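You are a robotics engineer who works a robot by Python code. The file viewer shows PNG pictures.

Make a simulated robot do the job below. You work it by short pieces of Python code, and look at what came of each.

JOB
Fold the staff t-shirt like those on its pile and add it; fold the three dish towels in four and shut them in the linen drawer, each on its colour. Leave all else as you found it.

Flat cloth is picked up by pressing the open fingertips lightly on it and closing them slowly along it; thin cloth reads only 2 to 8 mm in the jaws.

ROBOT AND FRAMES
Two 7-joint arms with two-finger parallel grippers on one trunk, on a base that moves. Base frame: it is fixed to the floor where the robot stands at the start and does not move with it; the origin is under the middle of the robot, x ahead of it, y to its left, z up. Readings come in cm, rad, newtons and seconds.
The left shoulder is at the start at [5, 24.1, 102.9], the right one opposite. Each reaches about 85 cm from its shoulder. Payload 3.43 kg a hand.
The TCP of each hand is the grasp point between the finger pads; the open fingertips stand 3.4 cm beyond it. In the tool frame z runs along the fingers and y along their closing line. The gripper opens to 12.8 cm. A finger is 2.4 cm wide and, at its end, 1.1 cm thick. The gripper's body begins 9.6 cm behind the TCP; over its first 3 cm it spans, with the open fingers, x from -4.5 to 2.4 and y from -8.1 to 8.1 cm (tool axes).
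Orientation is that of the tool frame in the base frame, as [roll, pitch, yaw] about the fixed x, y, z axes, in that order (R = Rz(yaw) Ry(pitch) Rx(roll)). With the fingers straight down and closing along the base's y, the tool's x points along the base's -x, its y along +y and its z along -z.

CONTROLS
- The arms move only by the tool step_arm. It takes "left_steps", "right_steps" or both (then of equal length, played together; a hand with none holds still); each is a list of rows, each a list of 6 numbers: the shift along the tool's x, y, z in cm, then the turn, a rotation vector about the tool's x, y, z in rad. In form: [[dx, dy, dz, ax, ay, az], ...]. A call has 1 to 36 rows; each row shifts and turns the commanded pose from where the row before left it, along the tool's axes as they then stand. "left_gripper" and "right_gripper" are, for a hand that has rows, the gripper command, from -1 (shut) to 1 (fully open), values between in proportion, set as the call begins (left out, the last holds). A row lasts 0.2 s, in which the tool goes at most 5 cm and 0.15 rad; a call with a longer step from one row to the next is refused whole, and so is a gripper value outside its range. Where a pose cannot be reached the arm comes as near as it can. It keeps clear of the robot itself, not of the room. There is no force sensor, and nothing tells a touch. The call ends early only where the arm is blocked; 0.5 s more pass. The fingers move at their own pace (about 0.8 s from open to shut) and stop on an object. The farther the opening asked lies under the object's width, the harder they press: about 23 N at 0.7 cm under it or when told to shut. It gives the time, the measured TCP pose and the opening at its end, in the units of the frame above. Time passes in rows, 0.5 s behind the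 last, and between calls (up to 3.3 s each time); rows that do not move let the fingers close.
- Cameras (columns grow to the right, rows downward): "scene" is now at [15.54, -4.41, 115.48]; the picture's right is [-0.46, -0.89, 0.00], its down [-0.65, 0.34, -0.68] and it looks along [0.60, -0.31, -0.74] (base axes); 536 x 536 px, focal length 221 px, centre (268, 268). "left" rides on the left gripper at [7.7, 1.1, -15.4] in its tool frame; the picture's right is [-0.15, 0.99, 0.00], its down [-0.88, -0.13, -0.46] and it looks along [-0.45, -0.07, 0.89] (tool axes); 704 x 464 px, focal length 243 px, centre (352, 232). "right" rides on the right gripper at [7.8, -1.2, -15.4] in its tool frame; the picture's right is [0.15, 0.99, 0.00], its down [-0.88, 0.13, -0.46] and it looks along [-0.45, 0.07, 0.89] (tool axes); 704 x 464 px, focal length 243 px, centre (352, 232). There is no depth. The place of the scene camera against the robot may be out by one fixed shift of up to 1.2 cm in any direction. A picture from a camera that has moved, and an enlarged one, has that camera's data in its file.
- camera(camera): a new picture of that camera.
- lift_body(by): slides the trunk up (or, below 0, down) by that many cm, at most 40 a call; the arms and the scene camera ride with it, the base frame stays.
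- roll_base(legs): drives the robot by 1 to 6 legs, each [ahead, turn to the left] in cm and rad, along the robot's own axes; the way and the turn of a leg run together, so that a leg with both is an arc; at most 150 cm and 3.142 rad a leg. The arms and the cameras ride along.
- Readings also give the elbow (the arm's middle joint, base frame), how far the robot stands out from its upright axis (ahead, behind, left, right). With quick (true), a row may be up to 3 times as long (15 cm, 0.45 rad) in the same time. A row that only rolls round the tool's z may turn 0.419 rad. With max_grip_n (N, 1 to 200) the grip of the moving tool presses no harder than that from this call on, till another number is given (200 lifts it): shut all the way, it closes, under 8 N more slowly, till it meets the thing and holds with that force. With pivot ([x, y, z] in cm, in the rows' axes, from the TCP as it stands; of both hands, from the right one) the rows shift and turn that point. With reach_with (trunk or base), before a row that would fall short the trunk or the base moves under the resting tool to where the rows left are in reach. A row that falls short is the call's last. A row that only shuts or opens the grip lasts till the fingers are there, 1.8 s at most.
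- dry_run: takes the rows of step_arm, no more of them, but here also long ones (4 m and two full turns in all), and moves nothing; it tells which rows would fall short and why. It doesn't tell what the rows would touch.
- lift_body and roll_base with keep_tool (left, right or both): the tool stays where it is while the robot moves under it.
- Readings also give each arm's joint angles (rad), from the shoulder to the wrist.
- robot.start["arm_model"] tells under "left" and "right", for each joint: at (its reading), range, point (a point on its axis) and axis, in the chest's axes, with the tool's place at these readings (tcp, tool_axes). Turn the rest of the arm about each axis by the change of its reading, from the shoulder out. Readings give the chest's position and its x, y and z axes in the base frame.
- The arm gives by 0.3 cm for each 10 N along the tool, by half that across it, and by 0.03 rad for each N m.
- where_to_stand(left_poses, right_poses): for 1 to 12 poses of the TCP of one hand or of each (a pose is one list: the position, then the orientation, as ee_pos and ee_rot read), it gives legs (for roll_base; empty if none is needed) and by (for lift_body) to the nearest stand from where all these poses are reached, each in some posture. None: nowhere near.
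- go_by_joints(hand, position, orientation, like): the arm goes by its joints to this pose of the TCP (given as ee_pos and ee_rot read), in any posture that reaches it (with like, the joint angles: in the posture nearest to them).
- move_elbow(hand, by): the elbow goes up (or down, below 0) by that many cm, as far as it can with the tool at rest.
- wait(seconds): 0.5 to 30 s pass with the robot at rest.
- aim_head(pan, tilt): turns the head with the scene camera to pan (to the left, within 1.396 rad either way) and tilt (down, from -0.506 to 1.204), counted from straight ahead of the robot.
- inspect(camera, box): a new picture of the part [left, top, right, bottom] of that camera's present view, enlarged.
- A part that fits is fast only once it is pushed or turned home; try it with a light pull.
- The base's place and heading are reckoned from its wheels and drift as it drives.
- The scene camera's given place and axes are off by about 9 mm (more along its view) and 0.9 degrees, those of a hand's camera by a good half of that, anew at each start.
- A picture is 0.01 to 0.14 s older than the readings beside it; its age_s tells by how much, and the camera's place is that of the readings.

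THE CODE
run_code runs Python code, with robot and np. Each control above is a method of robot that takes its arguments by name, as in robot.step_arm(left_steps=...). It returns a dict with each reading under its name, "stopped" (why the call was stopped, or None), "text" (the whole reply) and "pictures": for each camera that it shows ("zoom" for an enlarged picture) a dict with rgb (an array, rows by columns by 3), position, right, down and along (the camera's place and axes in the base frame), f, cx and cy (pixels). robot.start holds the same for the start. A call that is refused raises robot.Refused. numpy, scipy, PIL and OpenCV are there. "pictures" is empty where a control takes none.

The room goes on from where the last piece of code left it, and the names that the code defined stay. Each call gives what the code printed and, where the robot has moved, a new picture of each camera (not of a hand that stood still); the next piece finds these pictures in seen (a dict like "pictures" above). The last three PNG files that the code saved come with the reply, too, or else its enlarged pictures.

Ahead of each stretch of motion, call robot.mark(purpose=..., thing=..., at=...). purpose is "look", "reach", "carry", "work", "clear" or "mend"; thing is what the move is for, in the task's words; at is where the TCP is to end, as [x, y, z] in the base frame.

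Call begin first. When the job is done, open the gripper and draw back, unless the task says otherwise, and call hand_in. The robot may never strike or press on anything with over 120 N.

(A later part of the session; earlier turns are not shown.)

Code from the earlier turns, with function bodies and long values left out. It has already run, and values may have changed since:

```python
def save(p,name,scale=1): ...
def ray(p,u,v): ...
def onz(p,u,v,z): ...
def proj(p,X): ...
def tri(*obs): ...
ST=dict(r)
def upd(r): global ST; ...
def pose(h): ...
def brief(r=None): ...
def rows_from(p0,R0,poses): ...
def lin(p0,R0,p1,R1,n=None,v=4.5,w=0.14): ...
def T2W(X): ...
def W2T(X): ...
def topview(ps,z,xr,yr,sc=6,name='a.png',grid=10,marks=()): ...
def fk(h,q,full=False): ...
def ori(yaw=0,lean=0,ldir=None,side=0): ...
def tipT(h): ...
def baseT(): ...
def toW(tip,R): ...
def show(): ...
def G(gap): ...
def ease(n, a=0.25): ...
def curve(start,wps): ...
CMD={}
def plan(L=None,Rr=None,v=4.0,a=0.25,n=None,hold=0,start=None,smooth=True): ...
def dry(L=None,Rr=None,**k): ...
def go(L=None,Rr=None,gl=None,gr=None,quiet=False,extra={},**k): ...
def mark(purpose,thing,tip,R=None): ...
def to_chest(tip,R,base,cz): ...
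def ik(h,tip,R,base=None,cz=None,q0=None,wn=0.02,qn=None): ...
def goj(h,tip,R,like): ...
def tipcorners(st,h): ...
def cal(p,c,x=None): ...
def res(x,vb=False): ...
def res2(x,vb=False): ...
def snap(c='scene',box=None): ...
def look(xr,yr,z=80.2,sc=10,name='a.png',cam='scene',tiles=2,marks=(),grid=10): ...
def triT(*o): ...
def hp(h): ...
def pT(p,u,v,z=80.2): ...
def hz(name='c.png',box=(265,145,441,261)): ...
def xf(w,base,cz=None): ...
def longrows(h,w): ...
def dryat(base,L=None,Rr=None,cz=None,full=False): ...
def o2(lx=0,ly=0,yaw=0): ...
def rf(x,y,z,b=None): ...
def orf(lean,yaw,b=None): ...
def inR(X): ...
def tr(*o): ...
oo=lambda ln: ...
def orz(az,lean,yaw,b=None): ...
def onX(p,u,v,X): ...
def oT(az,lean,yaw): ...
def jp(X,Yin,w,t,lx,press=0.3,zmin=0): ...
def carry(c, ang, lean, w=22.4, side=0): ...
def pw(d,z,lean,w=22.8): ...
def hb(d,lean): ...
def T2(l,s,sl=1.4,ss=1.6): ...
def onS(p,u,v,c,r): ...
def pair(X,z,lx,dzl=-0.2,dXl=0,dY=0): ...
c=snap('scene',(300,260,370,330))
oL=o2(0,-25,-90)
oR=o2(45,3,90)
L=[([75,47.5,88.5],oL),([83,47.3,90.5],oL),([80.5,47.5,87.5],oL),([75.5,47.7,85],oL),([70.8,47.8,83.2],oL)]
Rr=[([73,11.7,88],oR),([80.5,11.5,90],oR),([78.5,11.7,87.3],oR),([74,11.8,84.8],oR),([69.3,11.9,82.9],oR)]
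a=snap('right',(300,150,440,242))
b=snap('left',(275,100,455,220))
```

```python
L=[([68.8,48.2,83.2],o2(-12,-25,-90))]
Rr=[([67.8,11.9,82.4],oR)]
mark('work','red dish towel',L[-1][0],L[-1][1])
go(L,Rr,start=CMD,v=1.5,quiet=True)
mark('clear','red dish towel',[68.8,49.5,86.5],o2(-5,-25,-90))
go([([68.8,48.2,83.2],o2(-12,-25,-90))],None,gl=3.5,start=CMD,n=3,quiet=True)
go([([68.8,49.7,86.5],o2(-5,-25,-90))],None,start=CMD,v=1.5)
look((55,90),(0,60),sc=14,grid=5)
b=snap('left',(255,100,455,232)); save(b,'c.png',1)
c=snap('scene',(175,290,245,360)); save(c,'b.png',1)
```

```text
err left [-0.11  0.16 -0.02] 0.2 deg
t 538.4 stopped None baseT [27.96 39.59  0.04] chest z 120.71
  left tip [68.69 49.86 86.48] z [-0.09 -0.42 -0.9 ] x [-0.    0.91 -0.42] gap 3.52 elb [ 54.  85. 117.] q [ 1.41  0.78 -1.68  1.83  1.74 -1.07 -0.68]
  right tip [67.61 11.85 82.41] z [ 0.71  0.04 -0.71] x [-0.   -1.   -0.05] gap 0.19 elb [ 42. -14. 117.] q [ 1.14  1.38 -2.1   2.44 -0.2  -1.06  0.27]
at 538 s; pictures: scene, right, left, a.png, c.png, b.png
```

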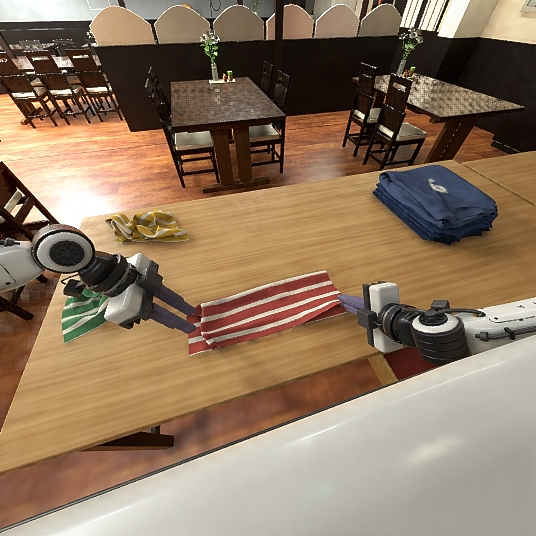

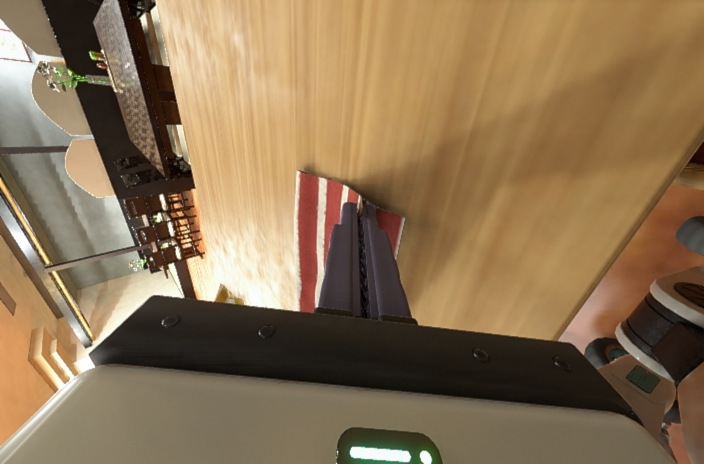

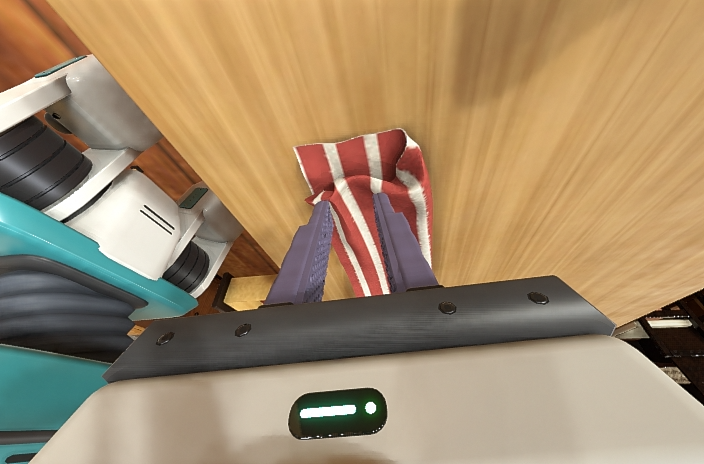

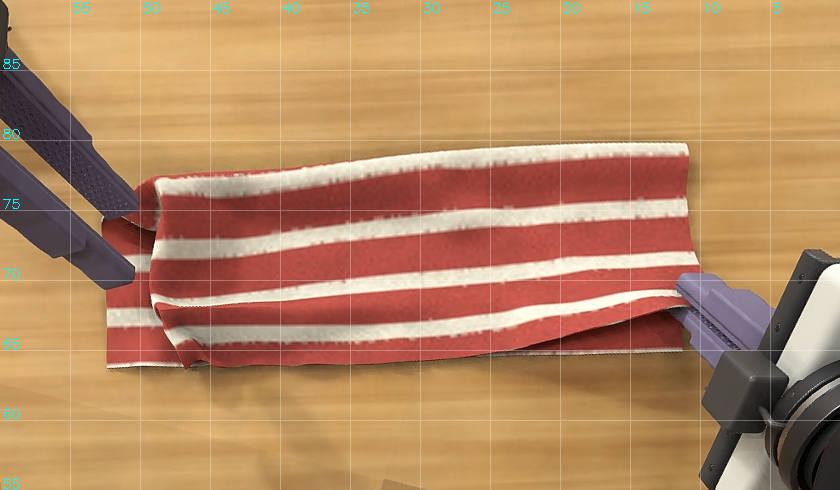

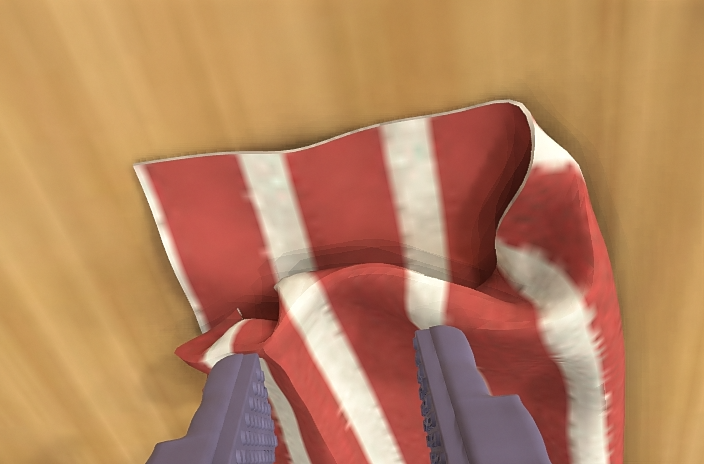

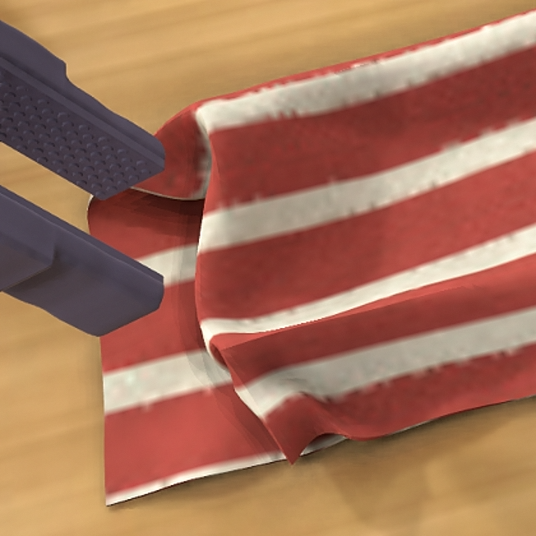

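```python
b=snap('left',(295,165,365,211)); save(b,'a.png',1)
c=snap('scene',(195,325,235,365)); save(c,'b.png',1)
print(b['position'],W2T(np.array(b['position'])))
```

```text
[ 85.27  43.72 100.41] [ 71.17  64.17 100.41]
at 538 s; pictures: a.png, b.png
```

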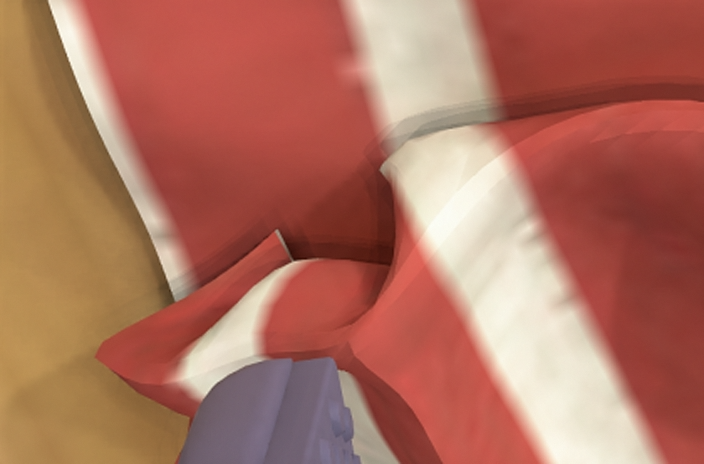

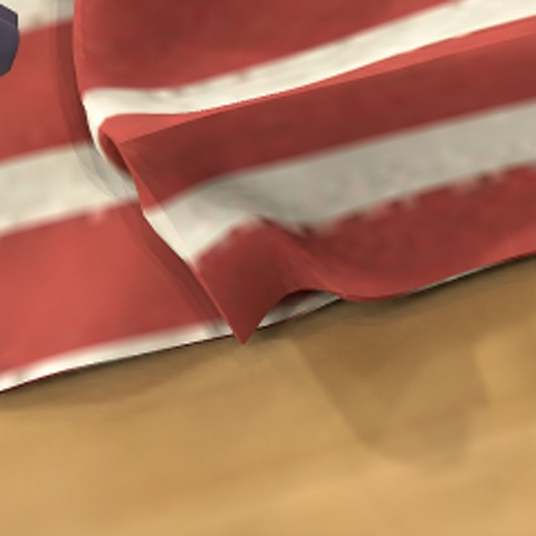

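```python
print('tip',triT((b,97,355),(c,243,343)))
print('corner',pT(b,278,230,80.4), '6th end',pT(b,381,168,80.4),pT(b,381,168,81.2))
print('ridge',triT((b,352,347),(c,122,143)))
print('7th bend',triT((b,172,382),(c,195,262)))
pl=snap('left'); ps=snap('scene')
print('A', pT(pl,293,146), pT(ps,188,356))
```

```text
tip (array([62.83, 46.58, 81.92]), [0.15, 0.15])
corner [64.62 46.8  80.4 ] 6th end [65.93 47.48 80.4 ] [66.14 48.15 81.2 ]
ridge (array([66.11, 48.  , 83.7 ]), [0.14, 0.14])
7th bend (array([63.97, 47.09, 83.  ]), [0.17, 0.17])
A [63.16 52.13 80.2 ] [63.81 52.61 80.2 ]
at 538 s; pictures: none, as the robot has not moved
```

```python
L=[([67.5,48.8,87.5],o2(0,-10,-45)),([66.3,47.9,86.0],o2(0,0,0)),([66.2,47.8,82.2],o2(0,0,0))]
dry(L+[([66.3,50,85],o2(0,35,0))],None,start=CMD,v=2)
mark('mend','red dish towel',L[-1][0],L[-1][1])
go(L,None,gl=3.8,start=CMD,v=2,a=0.2)
b=snap('left',(255,120,455,252)); save(b,'c.png',1)
c=snap('scene',(175,290,245,360)); save(c,'b.png',1)
```

```text
(first 36 rows at full speed only)
42 rows: every row is in reach
 err left [-0.14  0.13  0.04] 0.1 deg
t 545.1 stopped None baseT [27.96 39.59  0.04] chest z 120.63
  left tip [66.06 47.93 82.24] z [-0. -0. -1.] x [-1.  0.  0.] gap 3.81 elb [ 60.  76. 118.] q [ 1.49  0.42 -1.86  1.88  1.4  -1.29  1.44]
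  right tip [67.6  11.86 82.38] z [ 0.71  0.04 -0.71] x [-0.   -1.   -0.05] gap 0.19 elb [ 42. -14. 117.] q [ 1.14  1.38 -2.1   2.45 -0.2  -1.06  0.26]
at 545 s; pictures: scene, left, c.png, b.png
```

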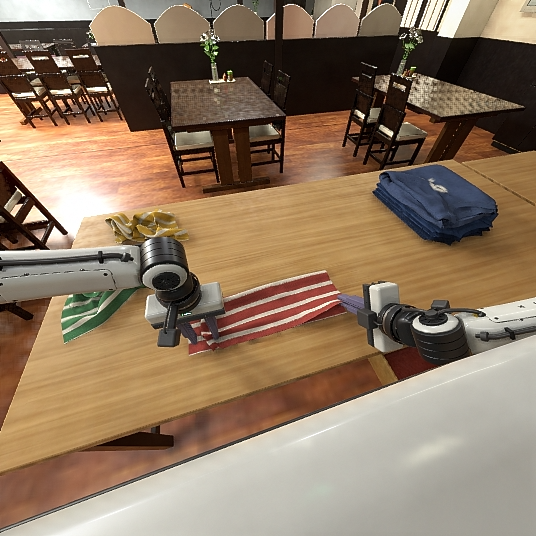

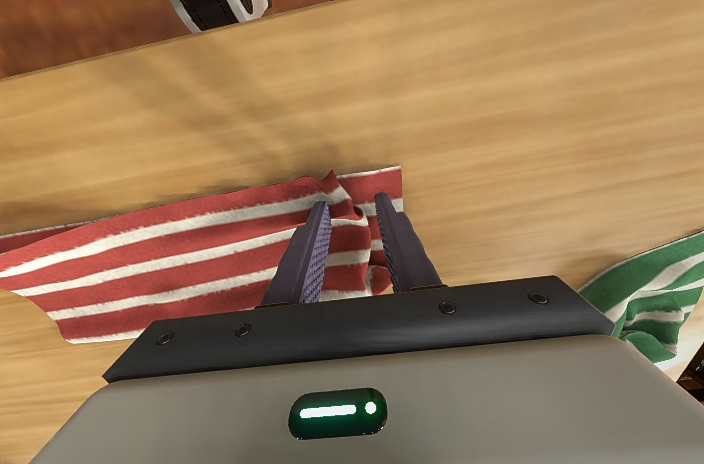

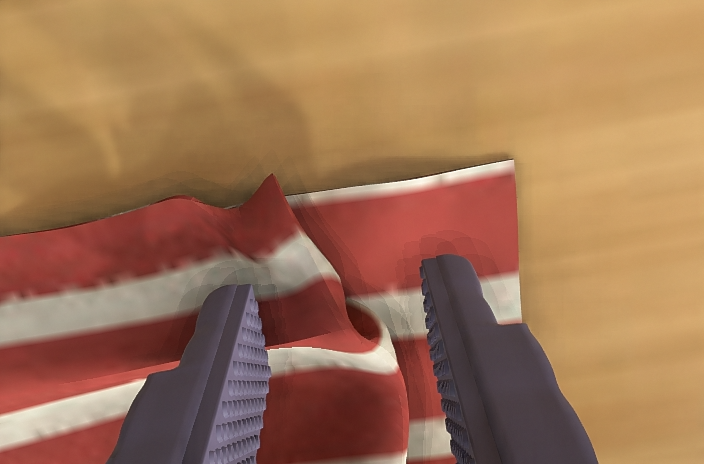

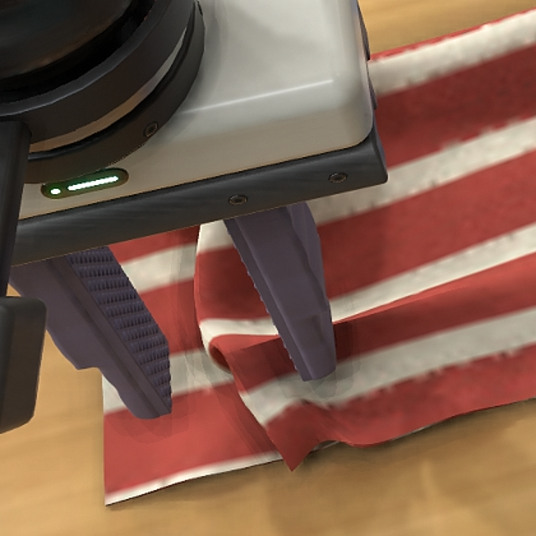

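```python
mark('mend','red dish towel',[66.2,50.2,84.5],o2(0,35,0))
go([([66.3,47.4,81.3],o2(0,0,0))],None,start=CMD,v=1.5,quiet=True)
go([([66.3,47.4,81.3],o2(0,0,0))],None,gl=0,start=CMD,n=1,hold=4,quiet=True)
print(ST['left_opening'] if 'left_opening' in ST else '')
go([([66.6,48.6,84],o2(0,15,0)),([67,50.0,84.5],o2(0,35,0))],None,start=CMD,v=1.5,a=0.15)
b=snap('left',(255,120,455,252)); save(b,'c.png',1)
c=snap('scene',(175,290,245,360)); save(c,'b.png',1)
```

```text
err left [-0.13 -0.77 -0.1 ] 1.9 deg
t 551.0 stopped None baseT [27.96 39.59  0.04] chest z 120.64
  left tip [66.87 49.23 84.4 ] z [ 0.    0.55 -0.84] x [-1.  0.  0.] gap 0.46 elb [ 63.  62. 119.] q [ 1.54 -0.05 -1.98  1.49  1.54 -1.74  1.51]
  right tip [67.45 12.83 82.52] z [ 0.7   0.07 -0.71] x [ 0.02 -1.   -0.07] gap 0.19 elb [ 42. -14. 117.] q [ 1.14  1.38 -2.1   2.45 -0.21 -1.04  0.27]
at 551 s; pictures: scene, right, left, c.png, b.png
```

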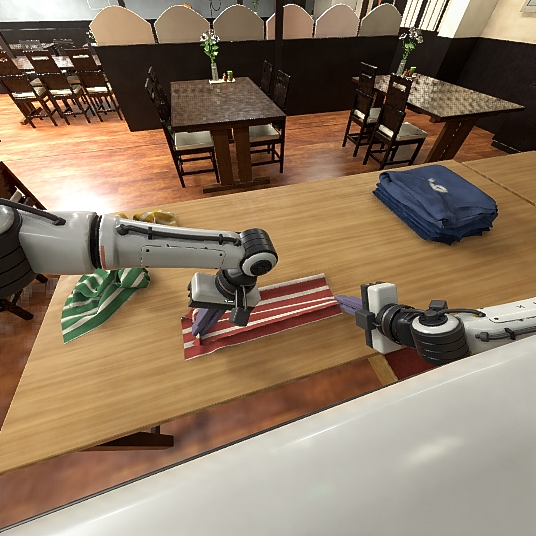

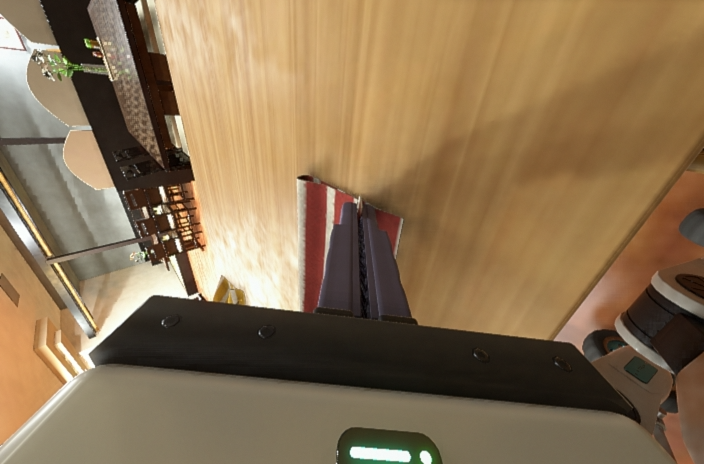

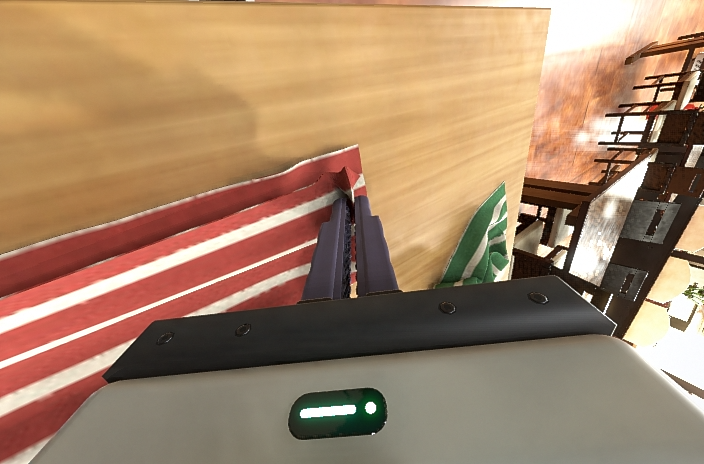

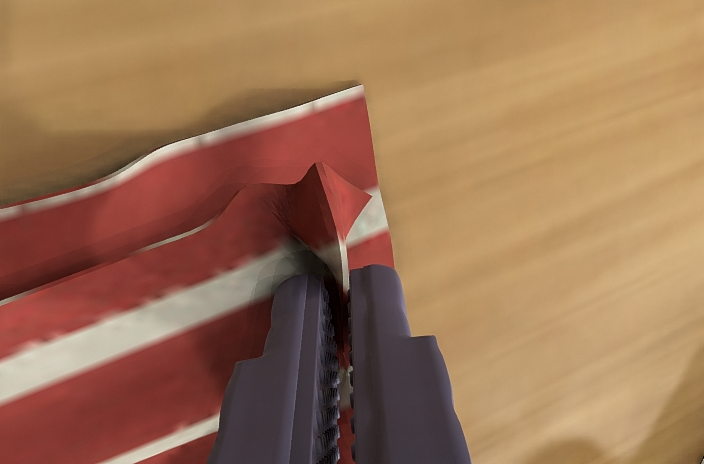

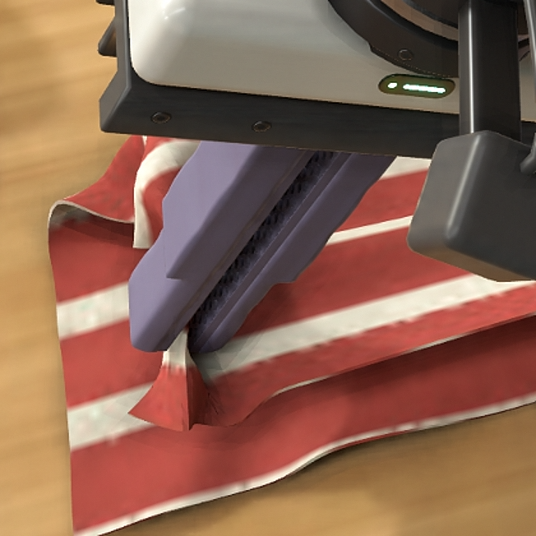

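```python
mark('mend','red dish towel',[67,48.9,84.3],o2(0,25,0))
go([([67,48.9,84.3],o2(0,25,0))],[([67.8,12.8,82.5],oR)],start=CMD,v=1.5,a=0.15)
look((55,90),(0,60),sc=14,grid=5)
c=snap('scene',(170,285,250,365)); save(c,'b.png',1)
```

```text
err left [-0.15 -0.31  0.07] 0.5 deg
 err right [-0.23  0.46 -0.02] 0.5 deg
t 552.3 stopped None baseT [27.96 39.59  0.04] chest z 120.64
  left tip [66.85 48.59 84.37] z [-0.    0.41 -0.91] x [-1. -0.  0.] gap 0.38 elb [ 63.  66. 119.] q [ 1.55  0.07 -1.92  1.6   1.51 -1.64  1.51]
  right tip [67.57 13.26 82.48] z [ 0.71  0.05 -0.71] x [ 0.   -1.   -0.06] gap 0.19 elb [ 43. -14. 116.] q [ 1.13  1.35 -2.1   2.46 -0.19 -1.1   0.27]
at 552 s; pictures: scene, right, left, a.png, b.png
```

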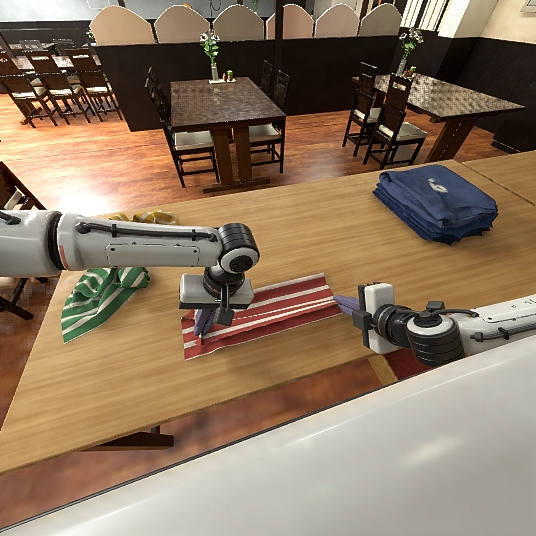

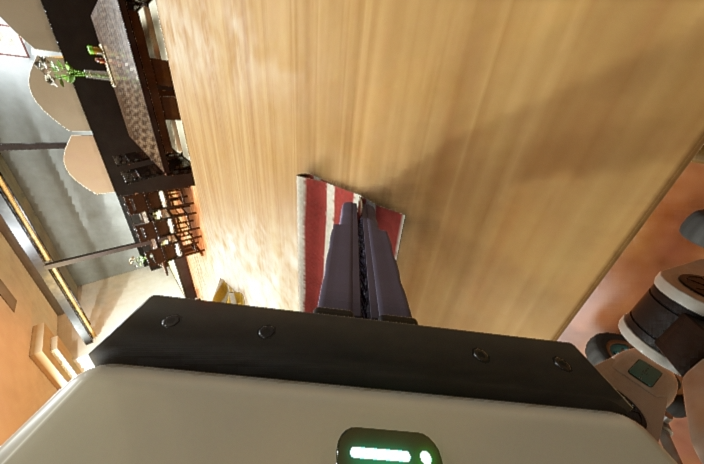

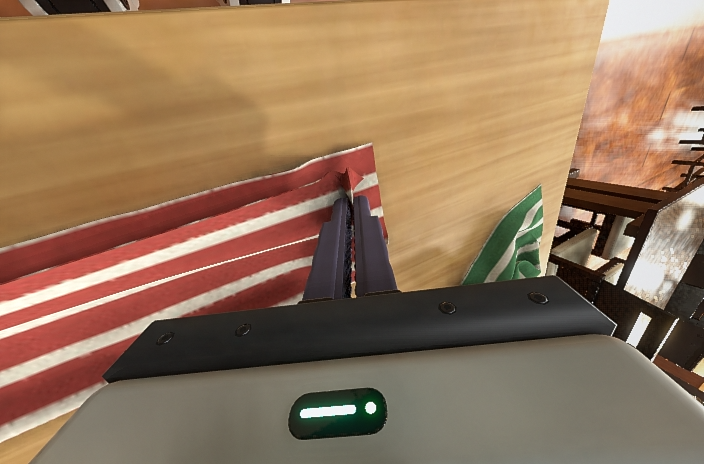

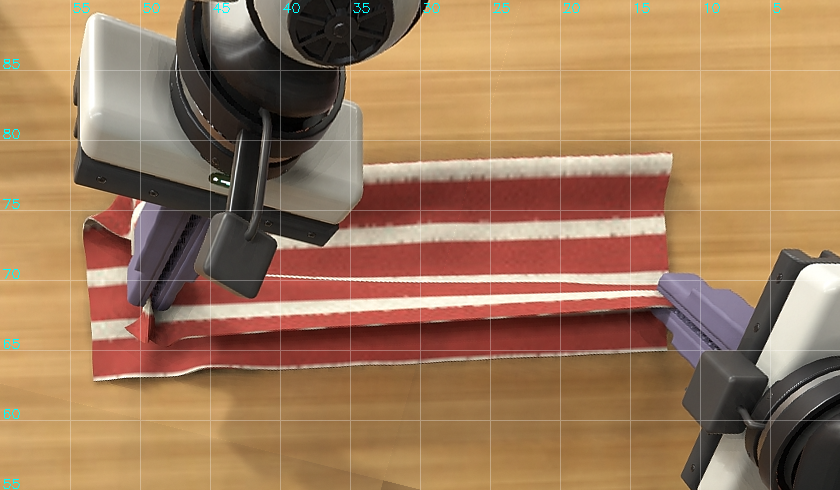

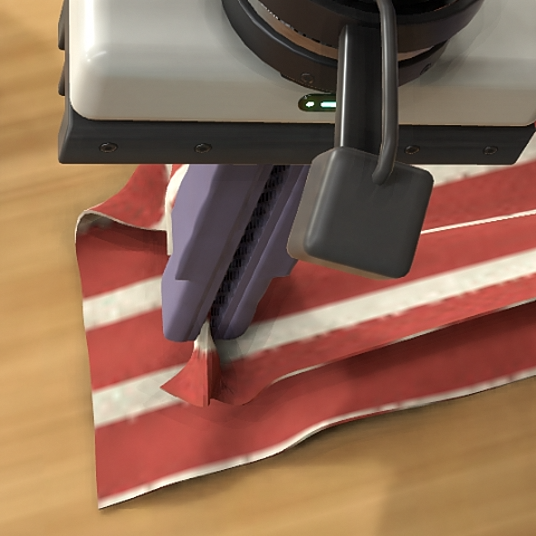

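```python
mark('mend','red dish towel',[66.4,51.2,80.6],o2(0,0,0))
go([([66.5,48.7,82.2],o2(0,25,0)),([66.4,48.6,80.9],o2(0,12,0))],None,start=CMD,v=1.2,a=0.15,quiet=True)
b=snap('left',(275,130,435,236)); save(b,'c.png',1)
go([([66.4,49.3,80.6],o2(0,4,0))],None,gl=2.0,start=CMD,n=2,quiet=True)
go([([66.4,51.0,80.55],o2(0,0,0))],None,gl=5.5,start=CMD,n=2,quiet=True)
b=snap('left',(275,130,435,236)); save(b,'a.png',1)
c=snap('scene',(170,285,250,365)); save(c,'b.png',1); show()
```

```text
t 556.5 stopped None baseT [27.96 39.59  0.04] chest z 120.68
  left tip [66.17 51.03 80.56] z [-0.    0.01 -1.  ] x [-1. -0.  0.] gap 5.5 elb [ 59.  78. 117.] q [ 1.48  0.5  -1.9   1.9   1.37 -1.25  1.4 ]
  right tip [67.59 12.98 82.41] z [ 0.71  0.04 -0.71] x [-0.   -1.   -0.05] gap 0.19 elb [ 43. -14. 116.] q [ 1.13  1.35 -2.1   2.46 -0.19 -1.1   0.27]
at 557 s; pictures: scene, left, c.png, a.png, b.png
```

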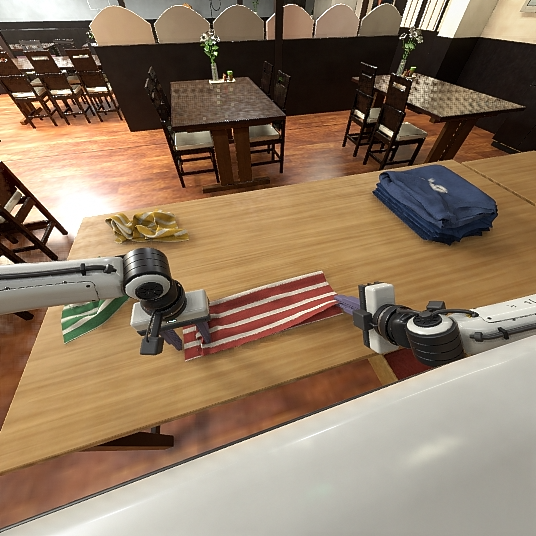

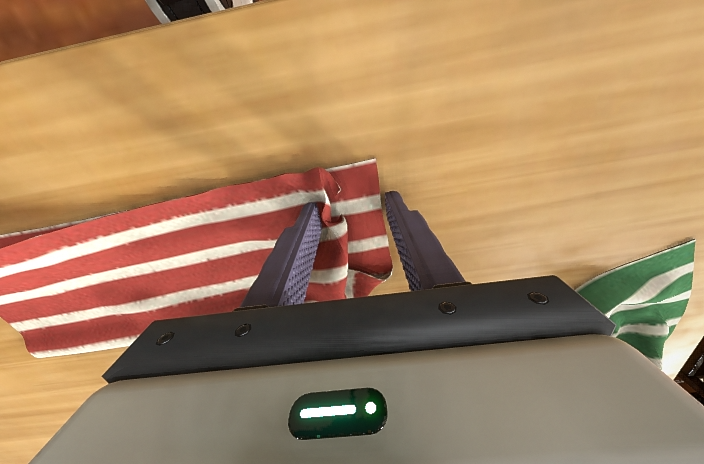

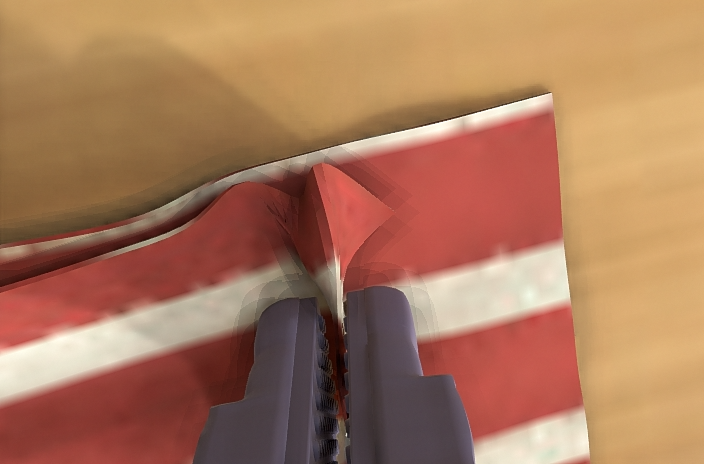

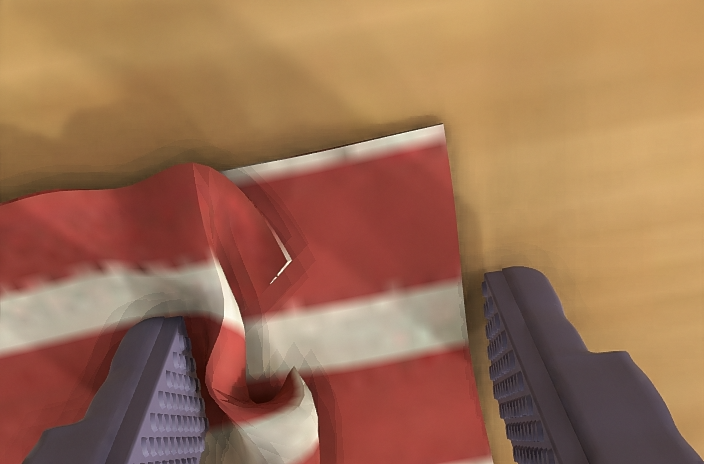

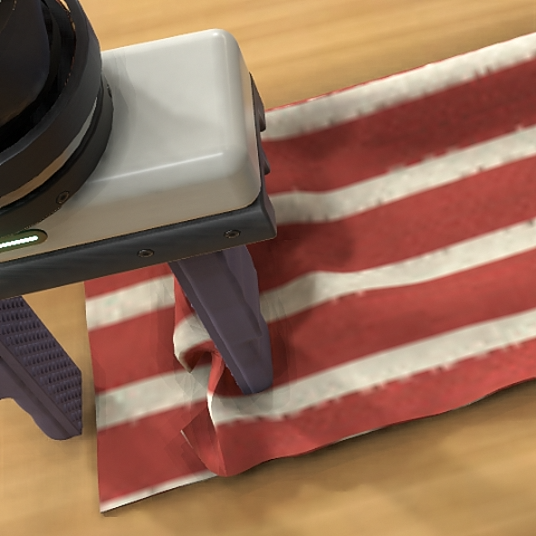

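```python
mark('clear','red dish towel',[63,13,88],oR)
go([([66.2,51.5,83],o2(0,0,0))],[([67.6,12.8,82.4],oR)],gr=2.2,start=CMD,n=3,quiet=True)
L=[([65.5,54,90],o2(0,0,0)),([63,60,101],o2(0,-5,-20))]
Rr=[([64.0,12.8,84.6],oR),([62.5,13.5,88.5],o2(35,3,80))]
go(L,Rr,start=CMD,v=2.5,quiet=True)
look((55,90),(0,60),sc=14,grid=5); show()
```

```text
err left [  2.76  -6.76 -13.02] 20.9 deg
 err right [ 3.37 -0.66 -5.42] 14.0 deg
t 558.6 stopped None baseT [27.96 39.59  0.04] chest z 120.64
  left tip [65.76 53.24 87.98] z [-0.    0.01 -1.  ] x [-1. -0.  0.] gap 5.5 elb [ 58.  81. 122.] q [ 1.62  0.61 -1.83  2.02  1.51 -1.35  1.37]
  right tip [65.87 12.84 83.08] z [ 0.71  0.04 -0.71] x [-0.   -1.   -0.05] gap 2.2 elb [ 42. -14. 116.] q [ 1.1   1.38 -2.11  2.51 -0.24 -1.13  0.27]
at 559 s; pictures: scene, right, left, a.png
```

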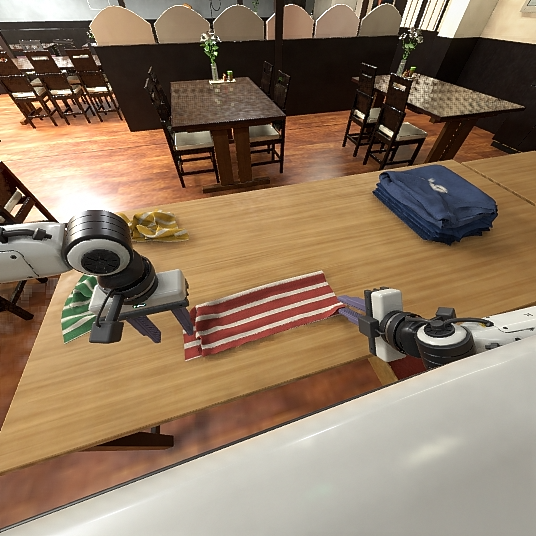

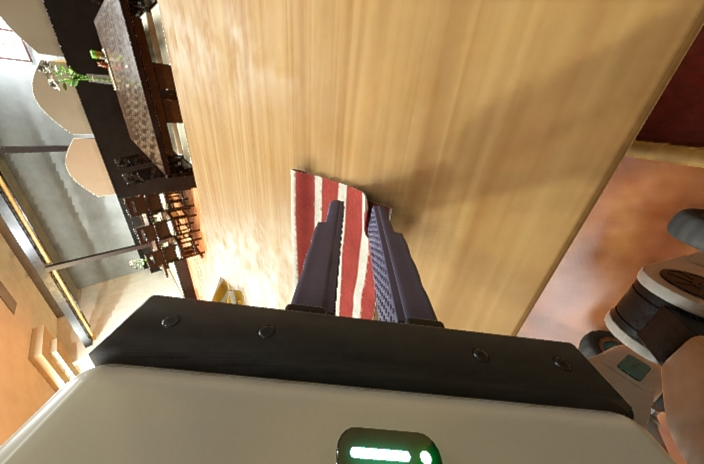

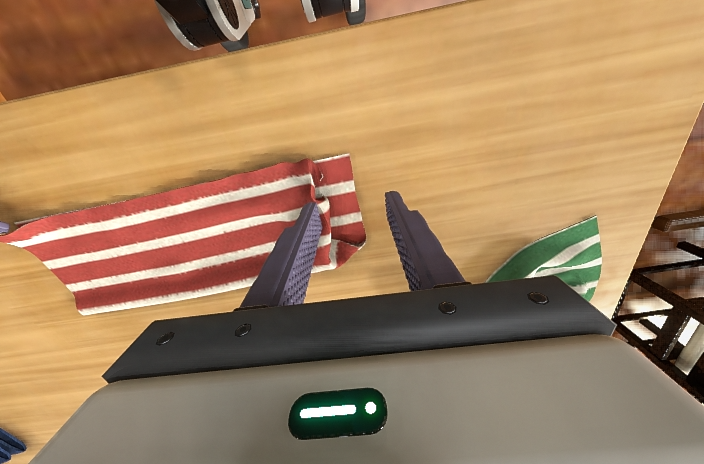

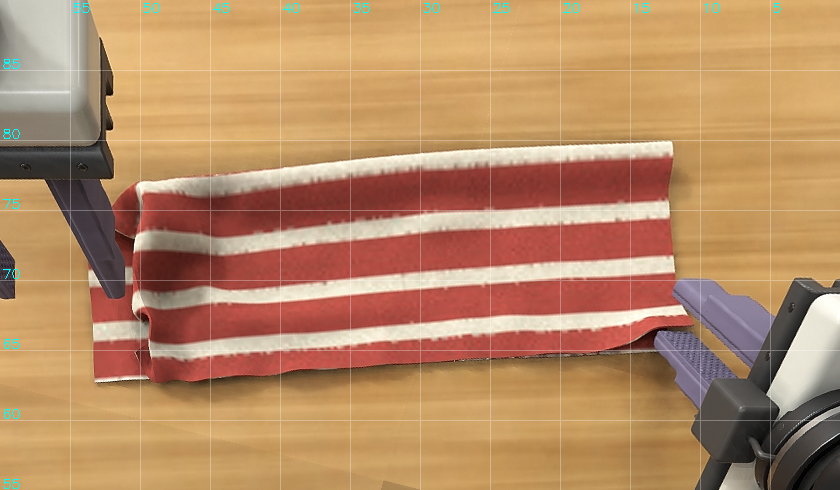

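```python
print(ST['text'][:500] if 'text' in ST else list(ST)[:40])
CMD['left']=tipT('left'); CMD['right']=tipT('right')
L=[([65,56,93],o2(0,0,0)),([64,58,97],o2(0,-3,-10)),([63,60,101],o2(0,-5,-20)),([63,61,102],o2(0,-5,-20))]
Rr=[([63.8,11.3,84.3],o2(34,3,90)),([63.2,11.5,88.5],o2(20,3,80)),([66,21,92],o2(5,0,40)),([70.5,32.5,88],o2(0,0,3))]
dry(L,Rr,start=CMD,v=3)
```

```text
t: 1.7
left_ee_pos: [43.96, -3.71, 91.17]
left_ee_rot: [-3.141, 0.002, -3.139]
left_finger_gap: 12.8
left_joint angles: [1.524, 0.005, -1.115, 1.396, 1.435, -2.011, 1.353]
left_elbow: [35.95, 22.46, 102.37]
right_ee_pos: [34.13, -44.87, 93.31]
right_ee_rot: [-3.142, -0.001, 3.14]
right_finger_gap: 12.81
right_joint angles: [0.147, 2.019, -0.01, 1.915, 2.039, -1.555, 0.304]
right_elbow: [4.91, -51.98, 116.52]
trunk travel left (down, up): [-20.0, 20.1]
robot x, y, heading: [-0.03, 0.27, 0.002]
st
22 rows: right hand would fall short: row 1, 2, 3, 4, 5, 6, 7, 8, 9, 10, 11, 12, 13, 14 (row 1: joint 4 at its end (1 is at the shoulder); short by 0.4 cm and 0.017 rad; another posture of the arm reaches the last pose; with reach_with the robot looks for a place from which the rows are in reach)
at 559 s; pictures: scene
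```

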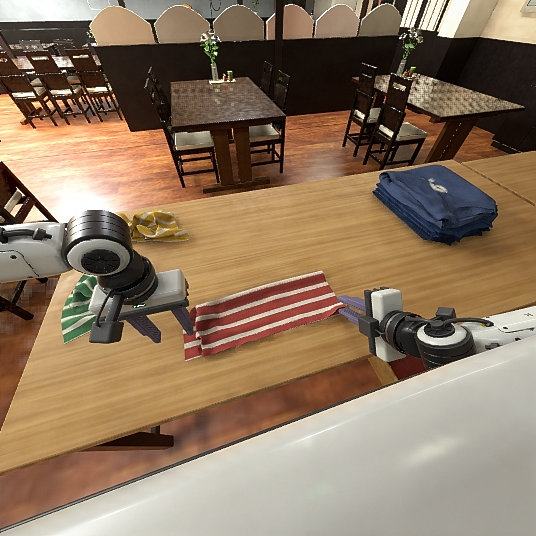

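```python
for first in [([65.3,11.0,83.2],o2(36,3,90)),([65,10.5,83.3],o2(30,0,90))]:
    Rr=[first,([64.5,9.5,86.5],o2(15,0,85)),([67,20,91],o2(3,0,42)),([70.5,32.5,88],o2(0,0,3))]
    dry(L,Rr,start=CMD,v=3)
```

```text
24 rows: every row is in reach
24 rows: right hand would fall short: row 2 (row 2: joint 4 at its end (1 is at the shoulder); short by 0.5 cm and 0.035 rad; another posture of the arm reaches the last pose; with reach_with the robot looks for a place from which the rows are in reach)
at 559 s; pictures: scene
```

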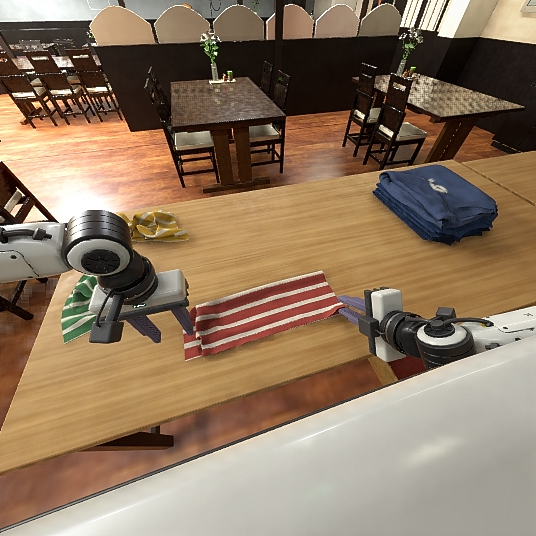

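```python
Rr=[([65.2,10.3,83.1],o2(36,3,90)),([64.5,9.3,86.5],o2(15,0,85)),([67,20,90.5],o2(3,0,42)),([71.1,33.0,86],o2(0,0,3.2))]
L=[([65,56,93],o2(0,0,0)),([64,59,97],o2(0,-3,-10)),([63,62,101],o2(0,-5,-20)),([63,64,102],o2(0,-5,-20))]
dry(L,Rr,start=CMD,v=3.5,a=0.14)
mark('reach','red dish towel',Rr[-1][0],Rr[-1][1])
go(L,Rr,start=CMD,v=3.5,a=0.14)
look((55,90),(0,60),sc=14,grid=5,cam='right',tiles=1)
```

```text
20 rows: every row is in reach
 err left [-0.13  0.18 -0.19] 0.3 deg
 err right [-0.1  -0.02  0.11] 0.3 deg
t 563.1 stopped None baseT [27.96 39.59  0.04] chest z 120.66
  left tip [ 62.87  64.18 101.81] z [-0.01 -0.09 -1.  ] x [-0.94  0.34 -0.02] gap 5.5 elb [ 46.  91. 125.] q [ 1.87  1.09 -1.62  2.17  1.85 -1.59  0.69]
  right tip [71.   32.98 86.11] z [ 0. -0. -1.] x [-1.   -0.06 -0.  ] gap 2.2 elb [ 63.   5. 118.] q [ 1.48  0.48 -1.71  1.78  1.45 -1.42  1.31]
Traceback (most recent call last):
  File "code203", line 6, in <module>
    look((55,90),(0,60),sc=14,grid=5,cam='right',tiles=1)
    ~~~~^^^^^^^^^^^^^^^^^^^^^^^^^^^^^^^^^^^^^^^^^^^^^^^^^
  File "code21", line 14, in look
    u_=min(u,W-s);v_=min(v,H-sh);ps.append(snap(cam,[u_,v_,u_+s,v_+sh]))
                                           ~~~~^^^^^^^^^^^^^^^^^^^^^^^^
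  File "code21", line 7, in snap
    return cal(robot.inspect(camera=c,box=[int(v) for v in box])['pictures']['zoom'],c)
               ~~~~~~~~~~~~~^^^^^^^^^^^^^^^^^^^^^^^^^^^^^^^^^^^^
Refused: -4 is not a number from 0 to 704
at 563 s; pictures: scene, right, left
```

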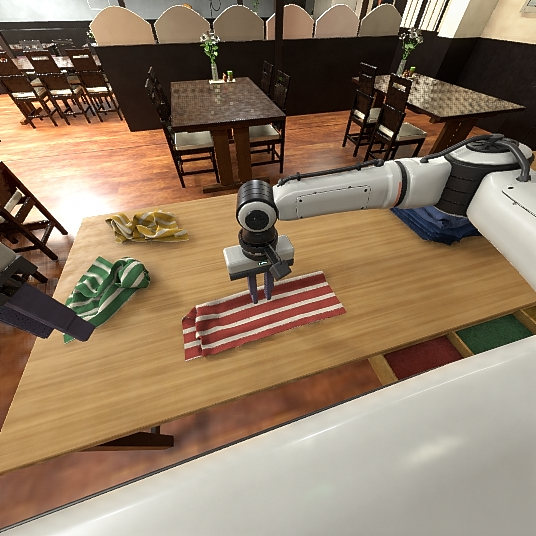

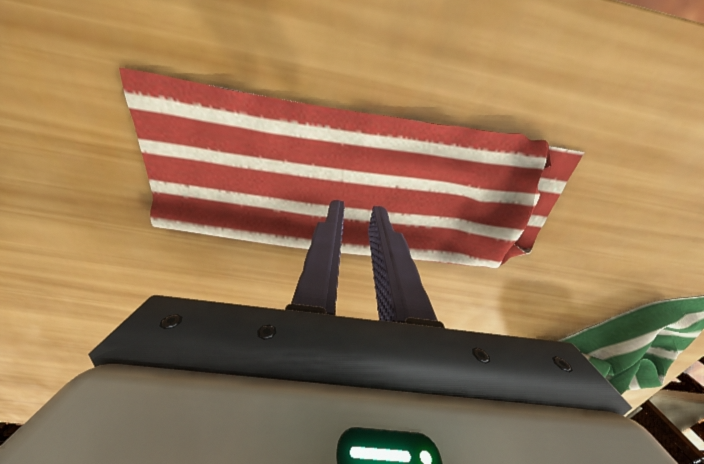

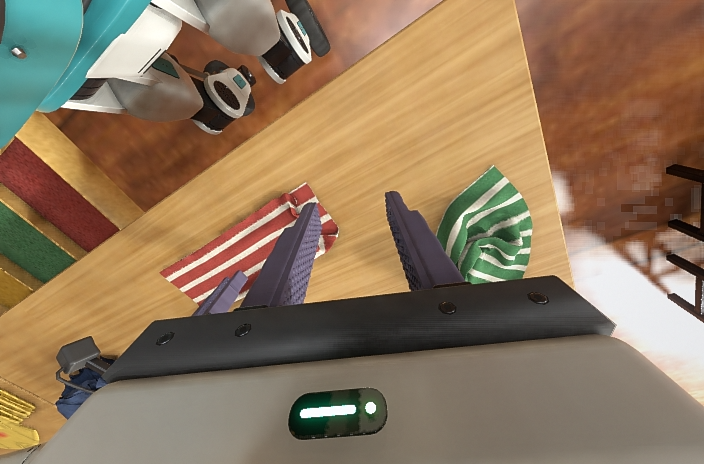

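```python
pr=snap('right'); ps=snap('scene')
for nm,(u,v) in dict(RN=(120,67),RF=(152,226),LN=(584,152),LF=(530,252),midN=(350,110)).items(): print(nm,pT(pr,u,v,80.3))
for nm,(u,v) in dict(RN=(346,313),RF=(323,272),LN=(185,359),LF=(182,320)).items(): print(nm,pT(ps,u,v,80.3))
st={'right':(np.array([71.1,33.0,86.]),o2(0,0,3.2))}
for Yc in (-9,-35,-61):
  for ly in (0,-20):
    Rr=[([69,31,106],o2(0,0,0)),([58,(31+Yc)/2,104],o2(0,ly/2,-45)),([52,Yc,95],o2(0,ly,-90)),([51,Yc,87],o2(0,ly,-90)),([41,Yc,80],o2(0,ly,-90)),([31,Yc,70.5],o2(15,ly,-90))]
    print(Yc,ly,end=' '); dry(None,Rr,start=CMD,v=12,a=0.4)
```

```text
RN [65.04 11.44 80.3 ]
RF [79.93 11.83 80.3 ]
LN [62.81 53.17 80.3 ]
LF [73.94 54.13 80.3 ]
midN [64.07 30.78 80.3 ]
RN [64.86 11.6  80.3 ]
RF [79.25 12.01 80.3 ]
LN [63.22 53.26 80.3 ]
LF [73.49 53.88 80.3 ]
-9 0 35 rows: right hand would fall short: row 35 (row 35: joint 2, 3 at its end (1 is at the shoulder); short by 0.5 cm and 0.017 rad; another posture of the arm reaches the last pose; with reach_with the robot looks for a place from which the rows are in reach)
-9 -20 34 rows: right hand would fall short: row 31, 32, 33, 34 (row 31: joint 3, 7 at its end (1 is at the shoulder); short by 1.9 cm and 0.035 rad; another posture of the arm reaches the last pose; with reach_with the robot looks for a place from which the rows are in reach)
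-35 0 (first 36 rows at full speed only)
46 rows: every row is in reach
-35 -20 (first 36 rows at full speed only)
45 rows: every row is in reach
-61 0 (first 36 rows at full speed only)
56 rows: right hand would fall short: row 25, 26, 27, 28, 29, 30, 31, 36 (row 25: the arm is stretched; short by 2.3 cm and 0.035 rad; no clear posture reaches the last pose from here; with reach_with the robot looks for a place from which the rows are in reach)
-61 -20 (first 36 rows at full speed only)
55 rows: right hand would fall short: row 27, 28, 29, 30, 31 (row 27: the arm is stretched; short by 2.1 cm and 0.035 rad; no clear posture reaches the last pose from here; with reach_with the robot looks for a place from which the rows are in reach)
at 563 s; pictures: scene
```

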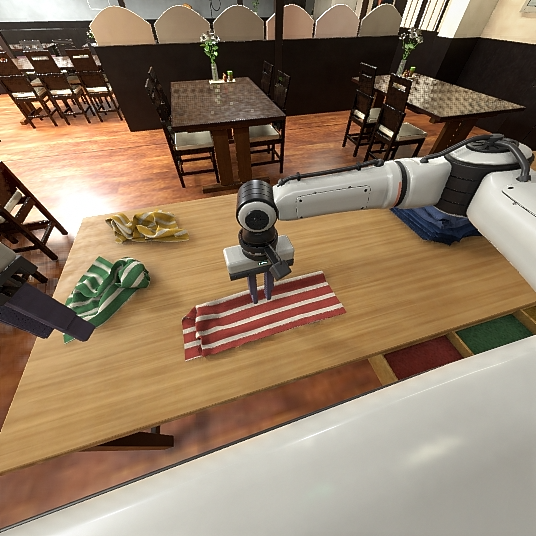

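```python
oP=o2(0,0,2.9)
mark('reach','red dish towel',[71.3,32.8,79.9],oP)
go([],None) if False else None
go(None,[([71.3,32.8,81.5],oP),([71.3,32.8,79.85],oP)],gr=4.0,start=CMD,n=5)
a=snap('right',(270,130,450,249)); save(a,'a.png',1)
mark('work','red dish towel',[71.3,32.8,79.9],oP)
go(None,[([71.3,32.8,79.85],oP)],gr=0,start=CMD,n=1,hold=4)
b=snap('right',(270,130,450,249)); save(b,'b.png',1)
look((55,90),(0,60),sc=14,grid=5,name='c.png')
```

```text
err right [-0.08  0.12  0.32] 0.2 deg
t 564.3 stopped None baseT [27.95 39.59  0.04] chest z 120.71
  left tip [ 62.89  63.92 101.88] z [-0.   -0.09 -1.  ] x [-0.94  0.34 -0.03] gap 5.5 elb [ 46.  91. 125.] q [ 1.87  1.09 -1.62  2.17  1.85 -1.59  0.69]
  right tip [71.22 32.92 80.17] z [ 0. -0. -1.] x [-1.   -0.05 -0.  ] gap 4.0 elb [ 63.   5. 115.] q [ 1.37  0.46 -1.75  1.71  1.35 -1.33  1.29]
 err right [-0.05  0.09  0.33] 0.5 deg
t 570.3 stopped None baseT [27.96 39.59  0.04] chest z 120.71
  left tip [ 62.94  63.95 101.85] z [-0.   -0.09 -1.  ] x [-0.94  0.34 -0.03] gap 5.5 elb [ 46.  91. 125.] q [ 1.87  1.09 -1.62  2.17  1.85 -1.59  0.69]
  right tip [71.25 32.89 80.18] z [ 0.  0. -1.] x [-1.   -0.06 -0.  ] gap 0.48 elb [ 63.   5. 115.] q [ 1.37  0.46 -1.75  1.72  1.34 -1.33  1.28]
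at 570 s; pictures: scene, right, a.png, b.png, c.png
```

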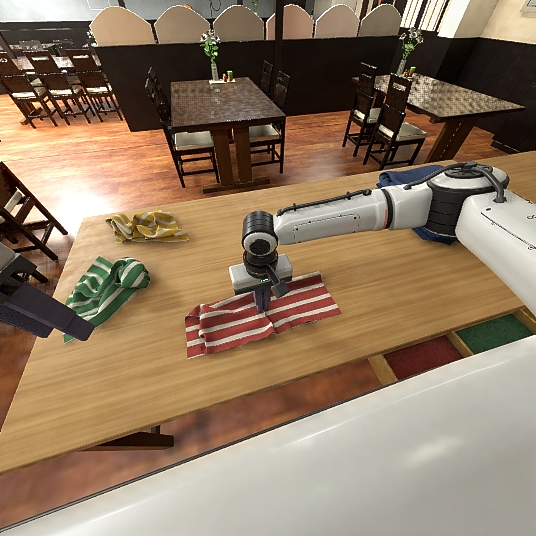

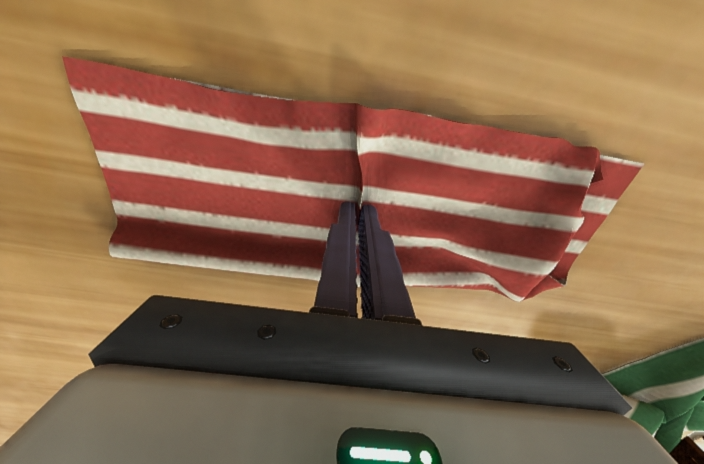

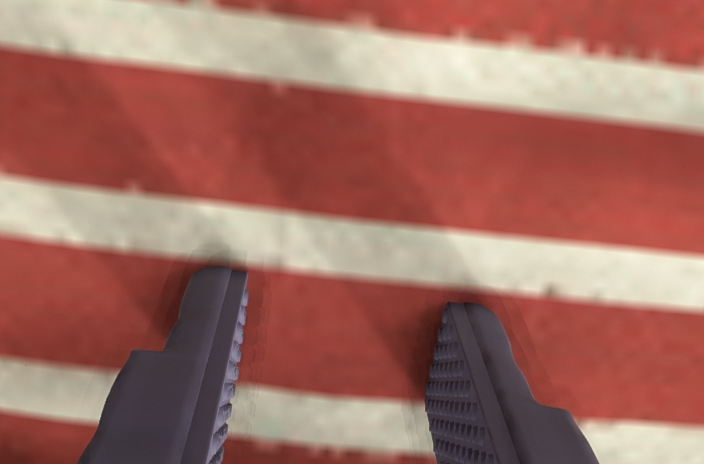

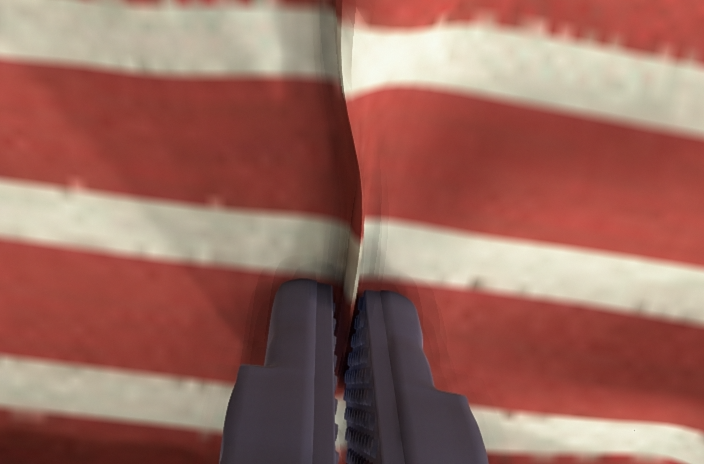

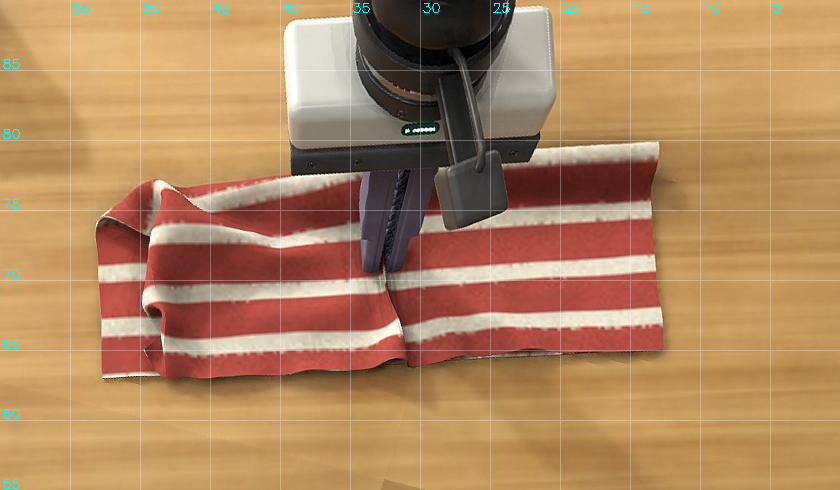

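```python
mark('work','red dish towel',[71.3,32.8,104],oP)
go(None,[([71.3,32.8,87],oP)],start=CMD,v=1.8)
a=snap('scene',(190,230,350,390)); save(a,'a.png',1)
```

```text
err right [-0.08 -0.06  0.1 ] 0.4 deg
t 571.7 stopped None baseT [27.96 39.59  0.04] chest z 120.7
  left tip [ 62.97  64.06 101.84] z [-0.   -0.09 -1.  ] x [-0.94  0.34 -0.03] gap 5.5 elb [ 46.  91. 125.] q [ 1.87  1.09 -1.62  2.16  1.85 -1.6   0.69]
  right tip [71.22 32.74 87.1 ] z [ 0.01  0.   -1.  ] x [-1.   -0.05 -0.01] gap 0.21 elb [ 63.   4. 118.] q [ 1.49  0.49 -1.68  1.79  1.47 -1.44  1.31]
at 572 s; pictures: scene, right, a.png
```

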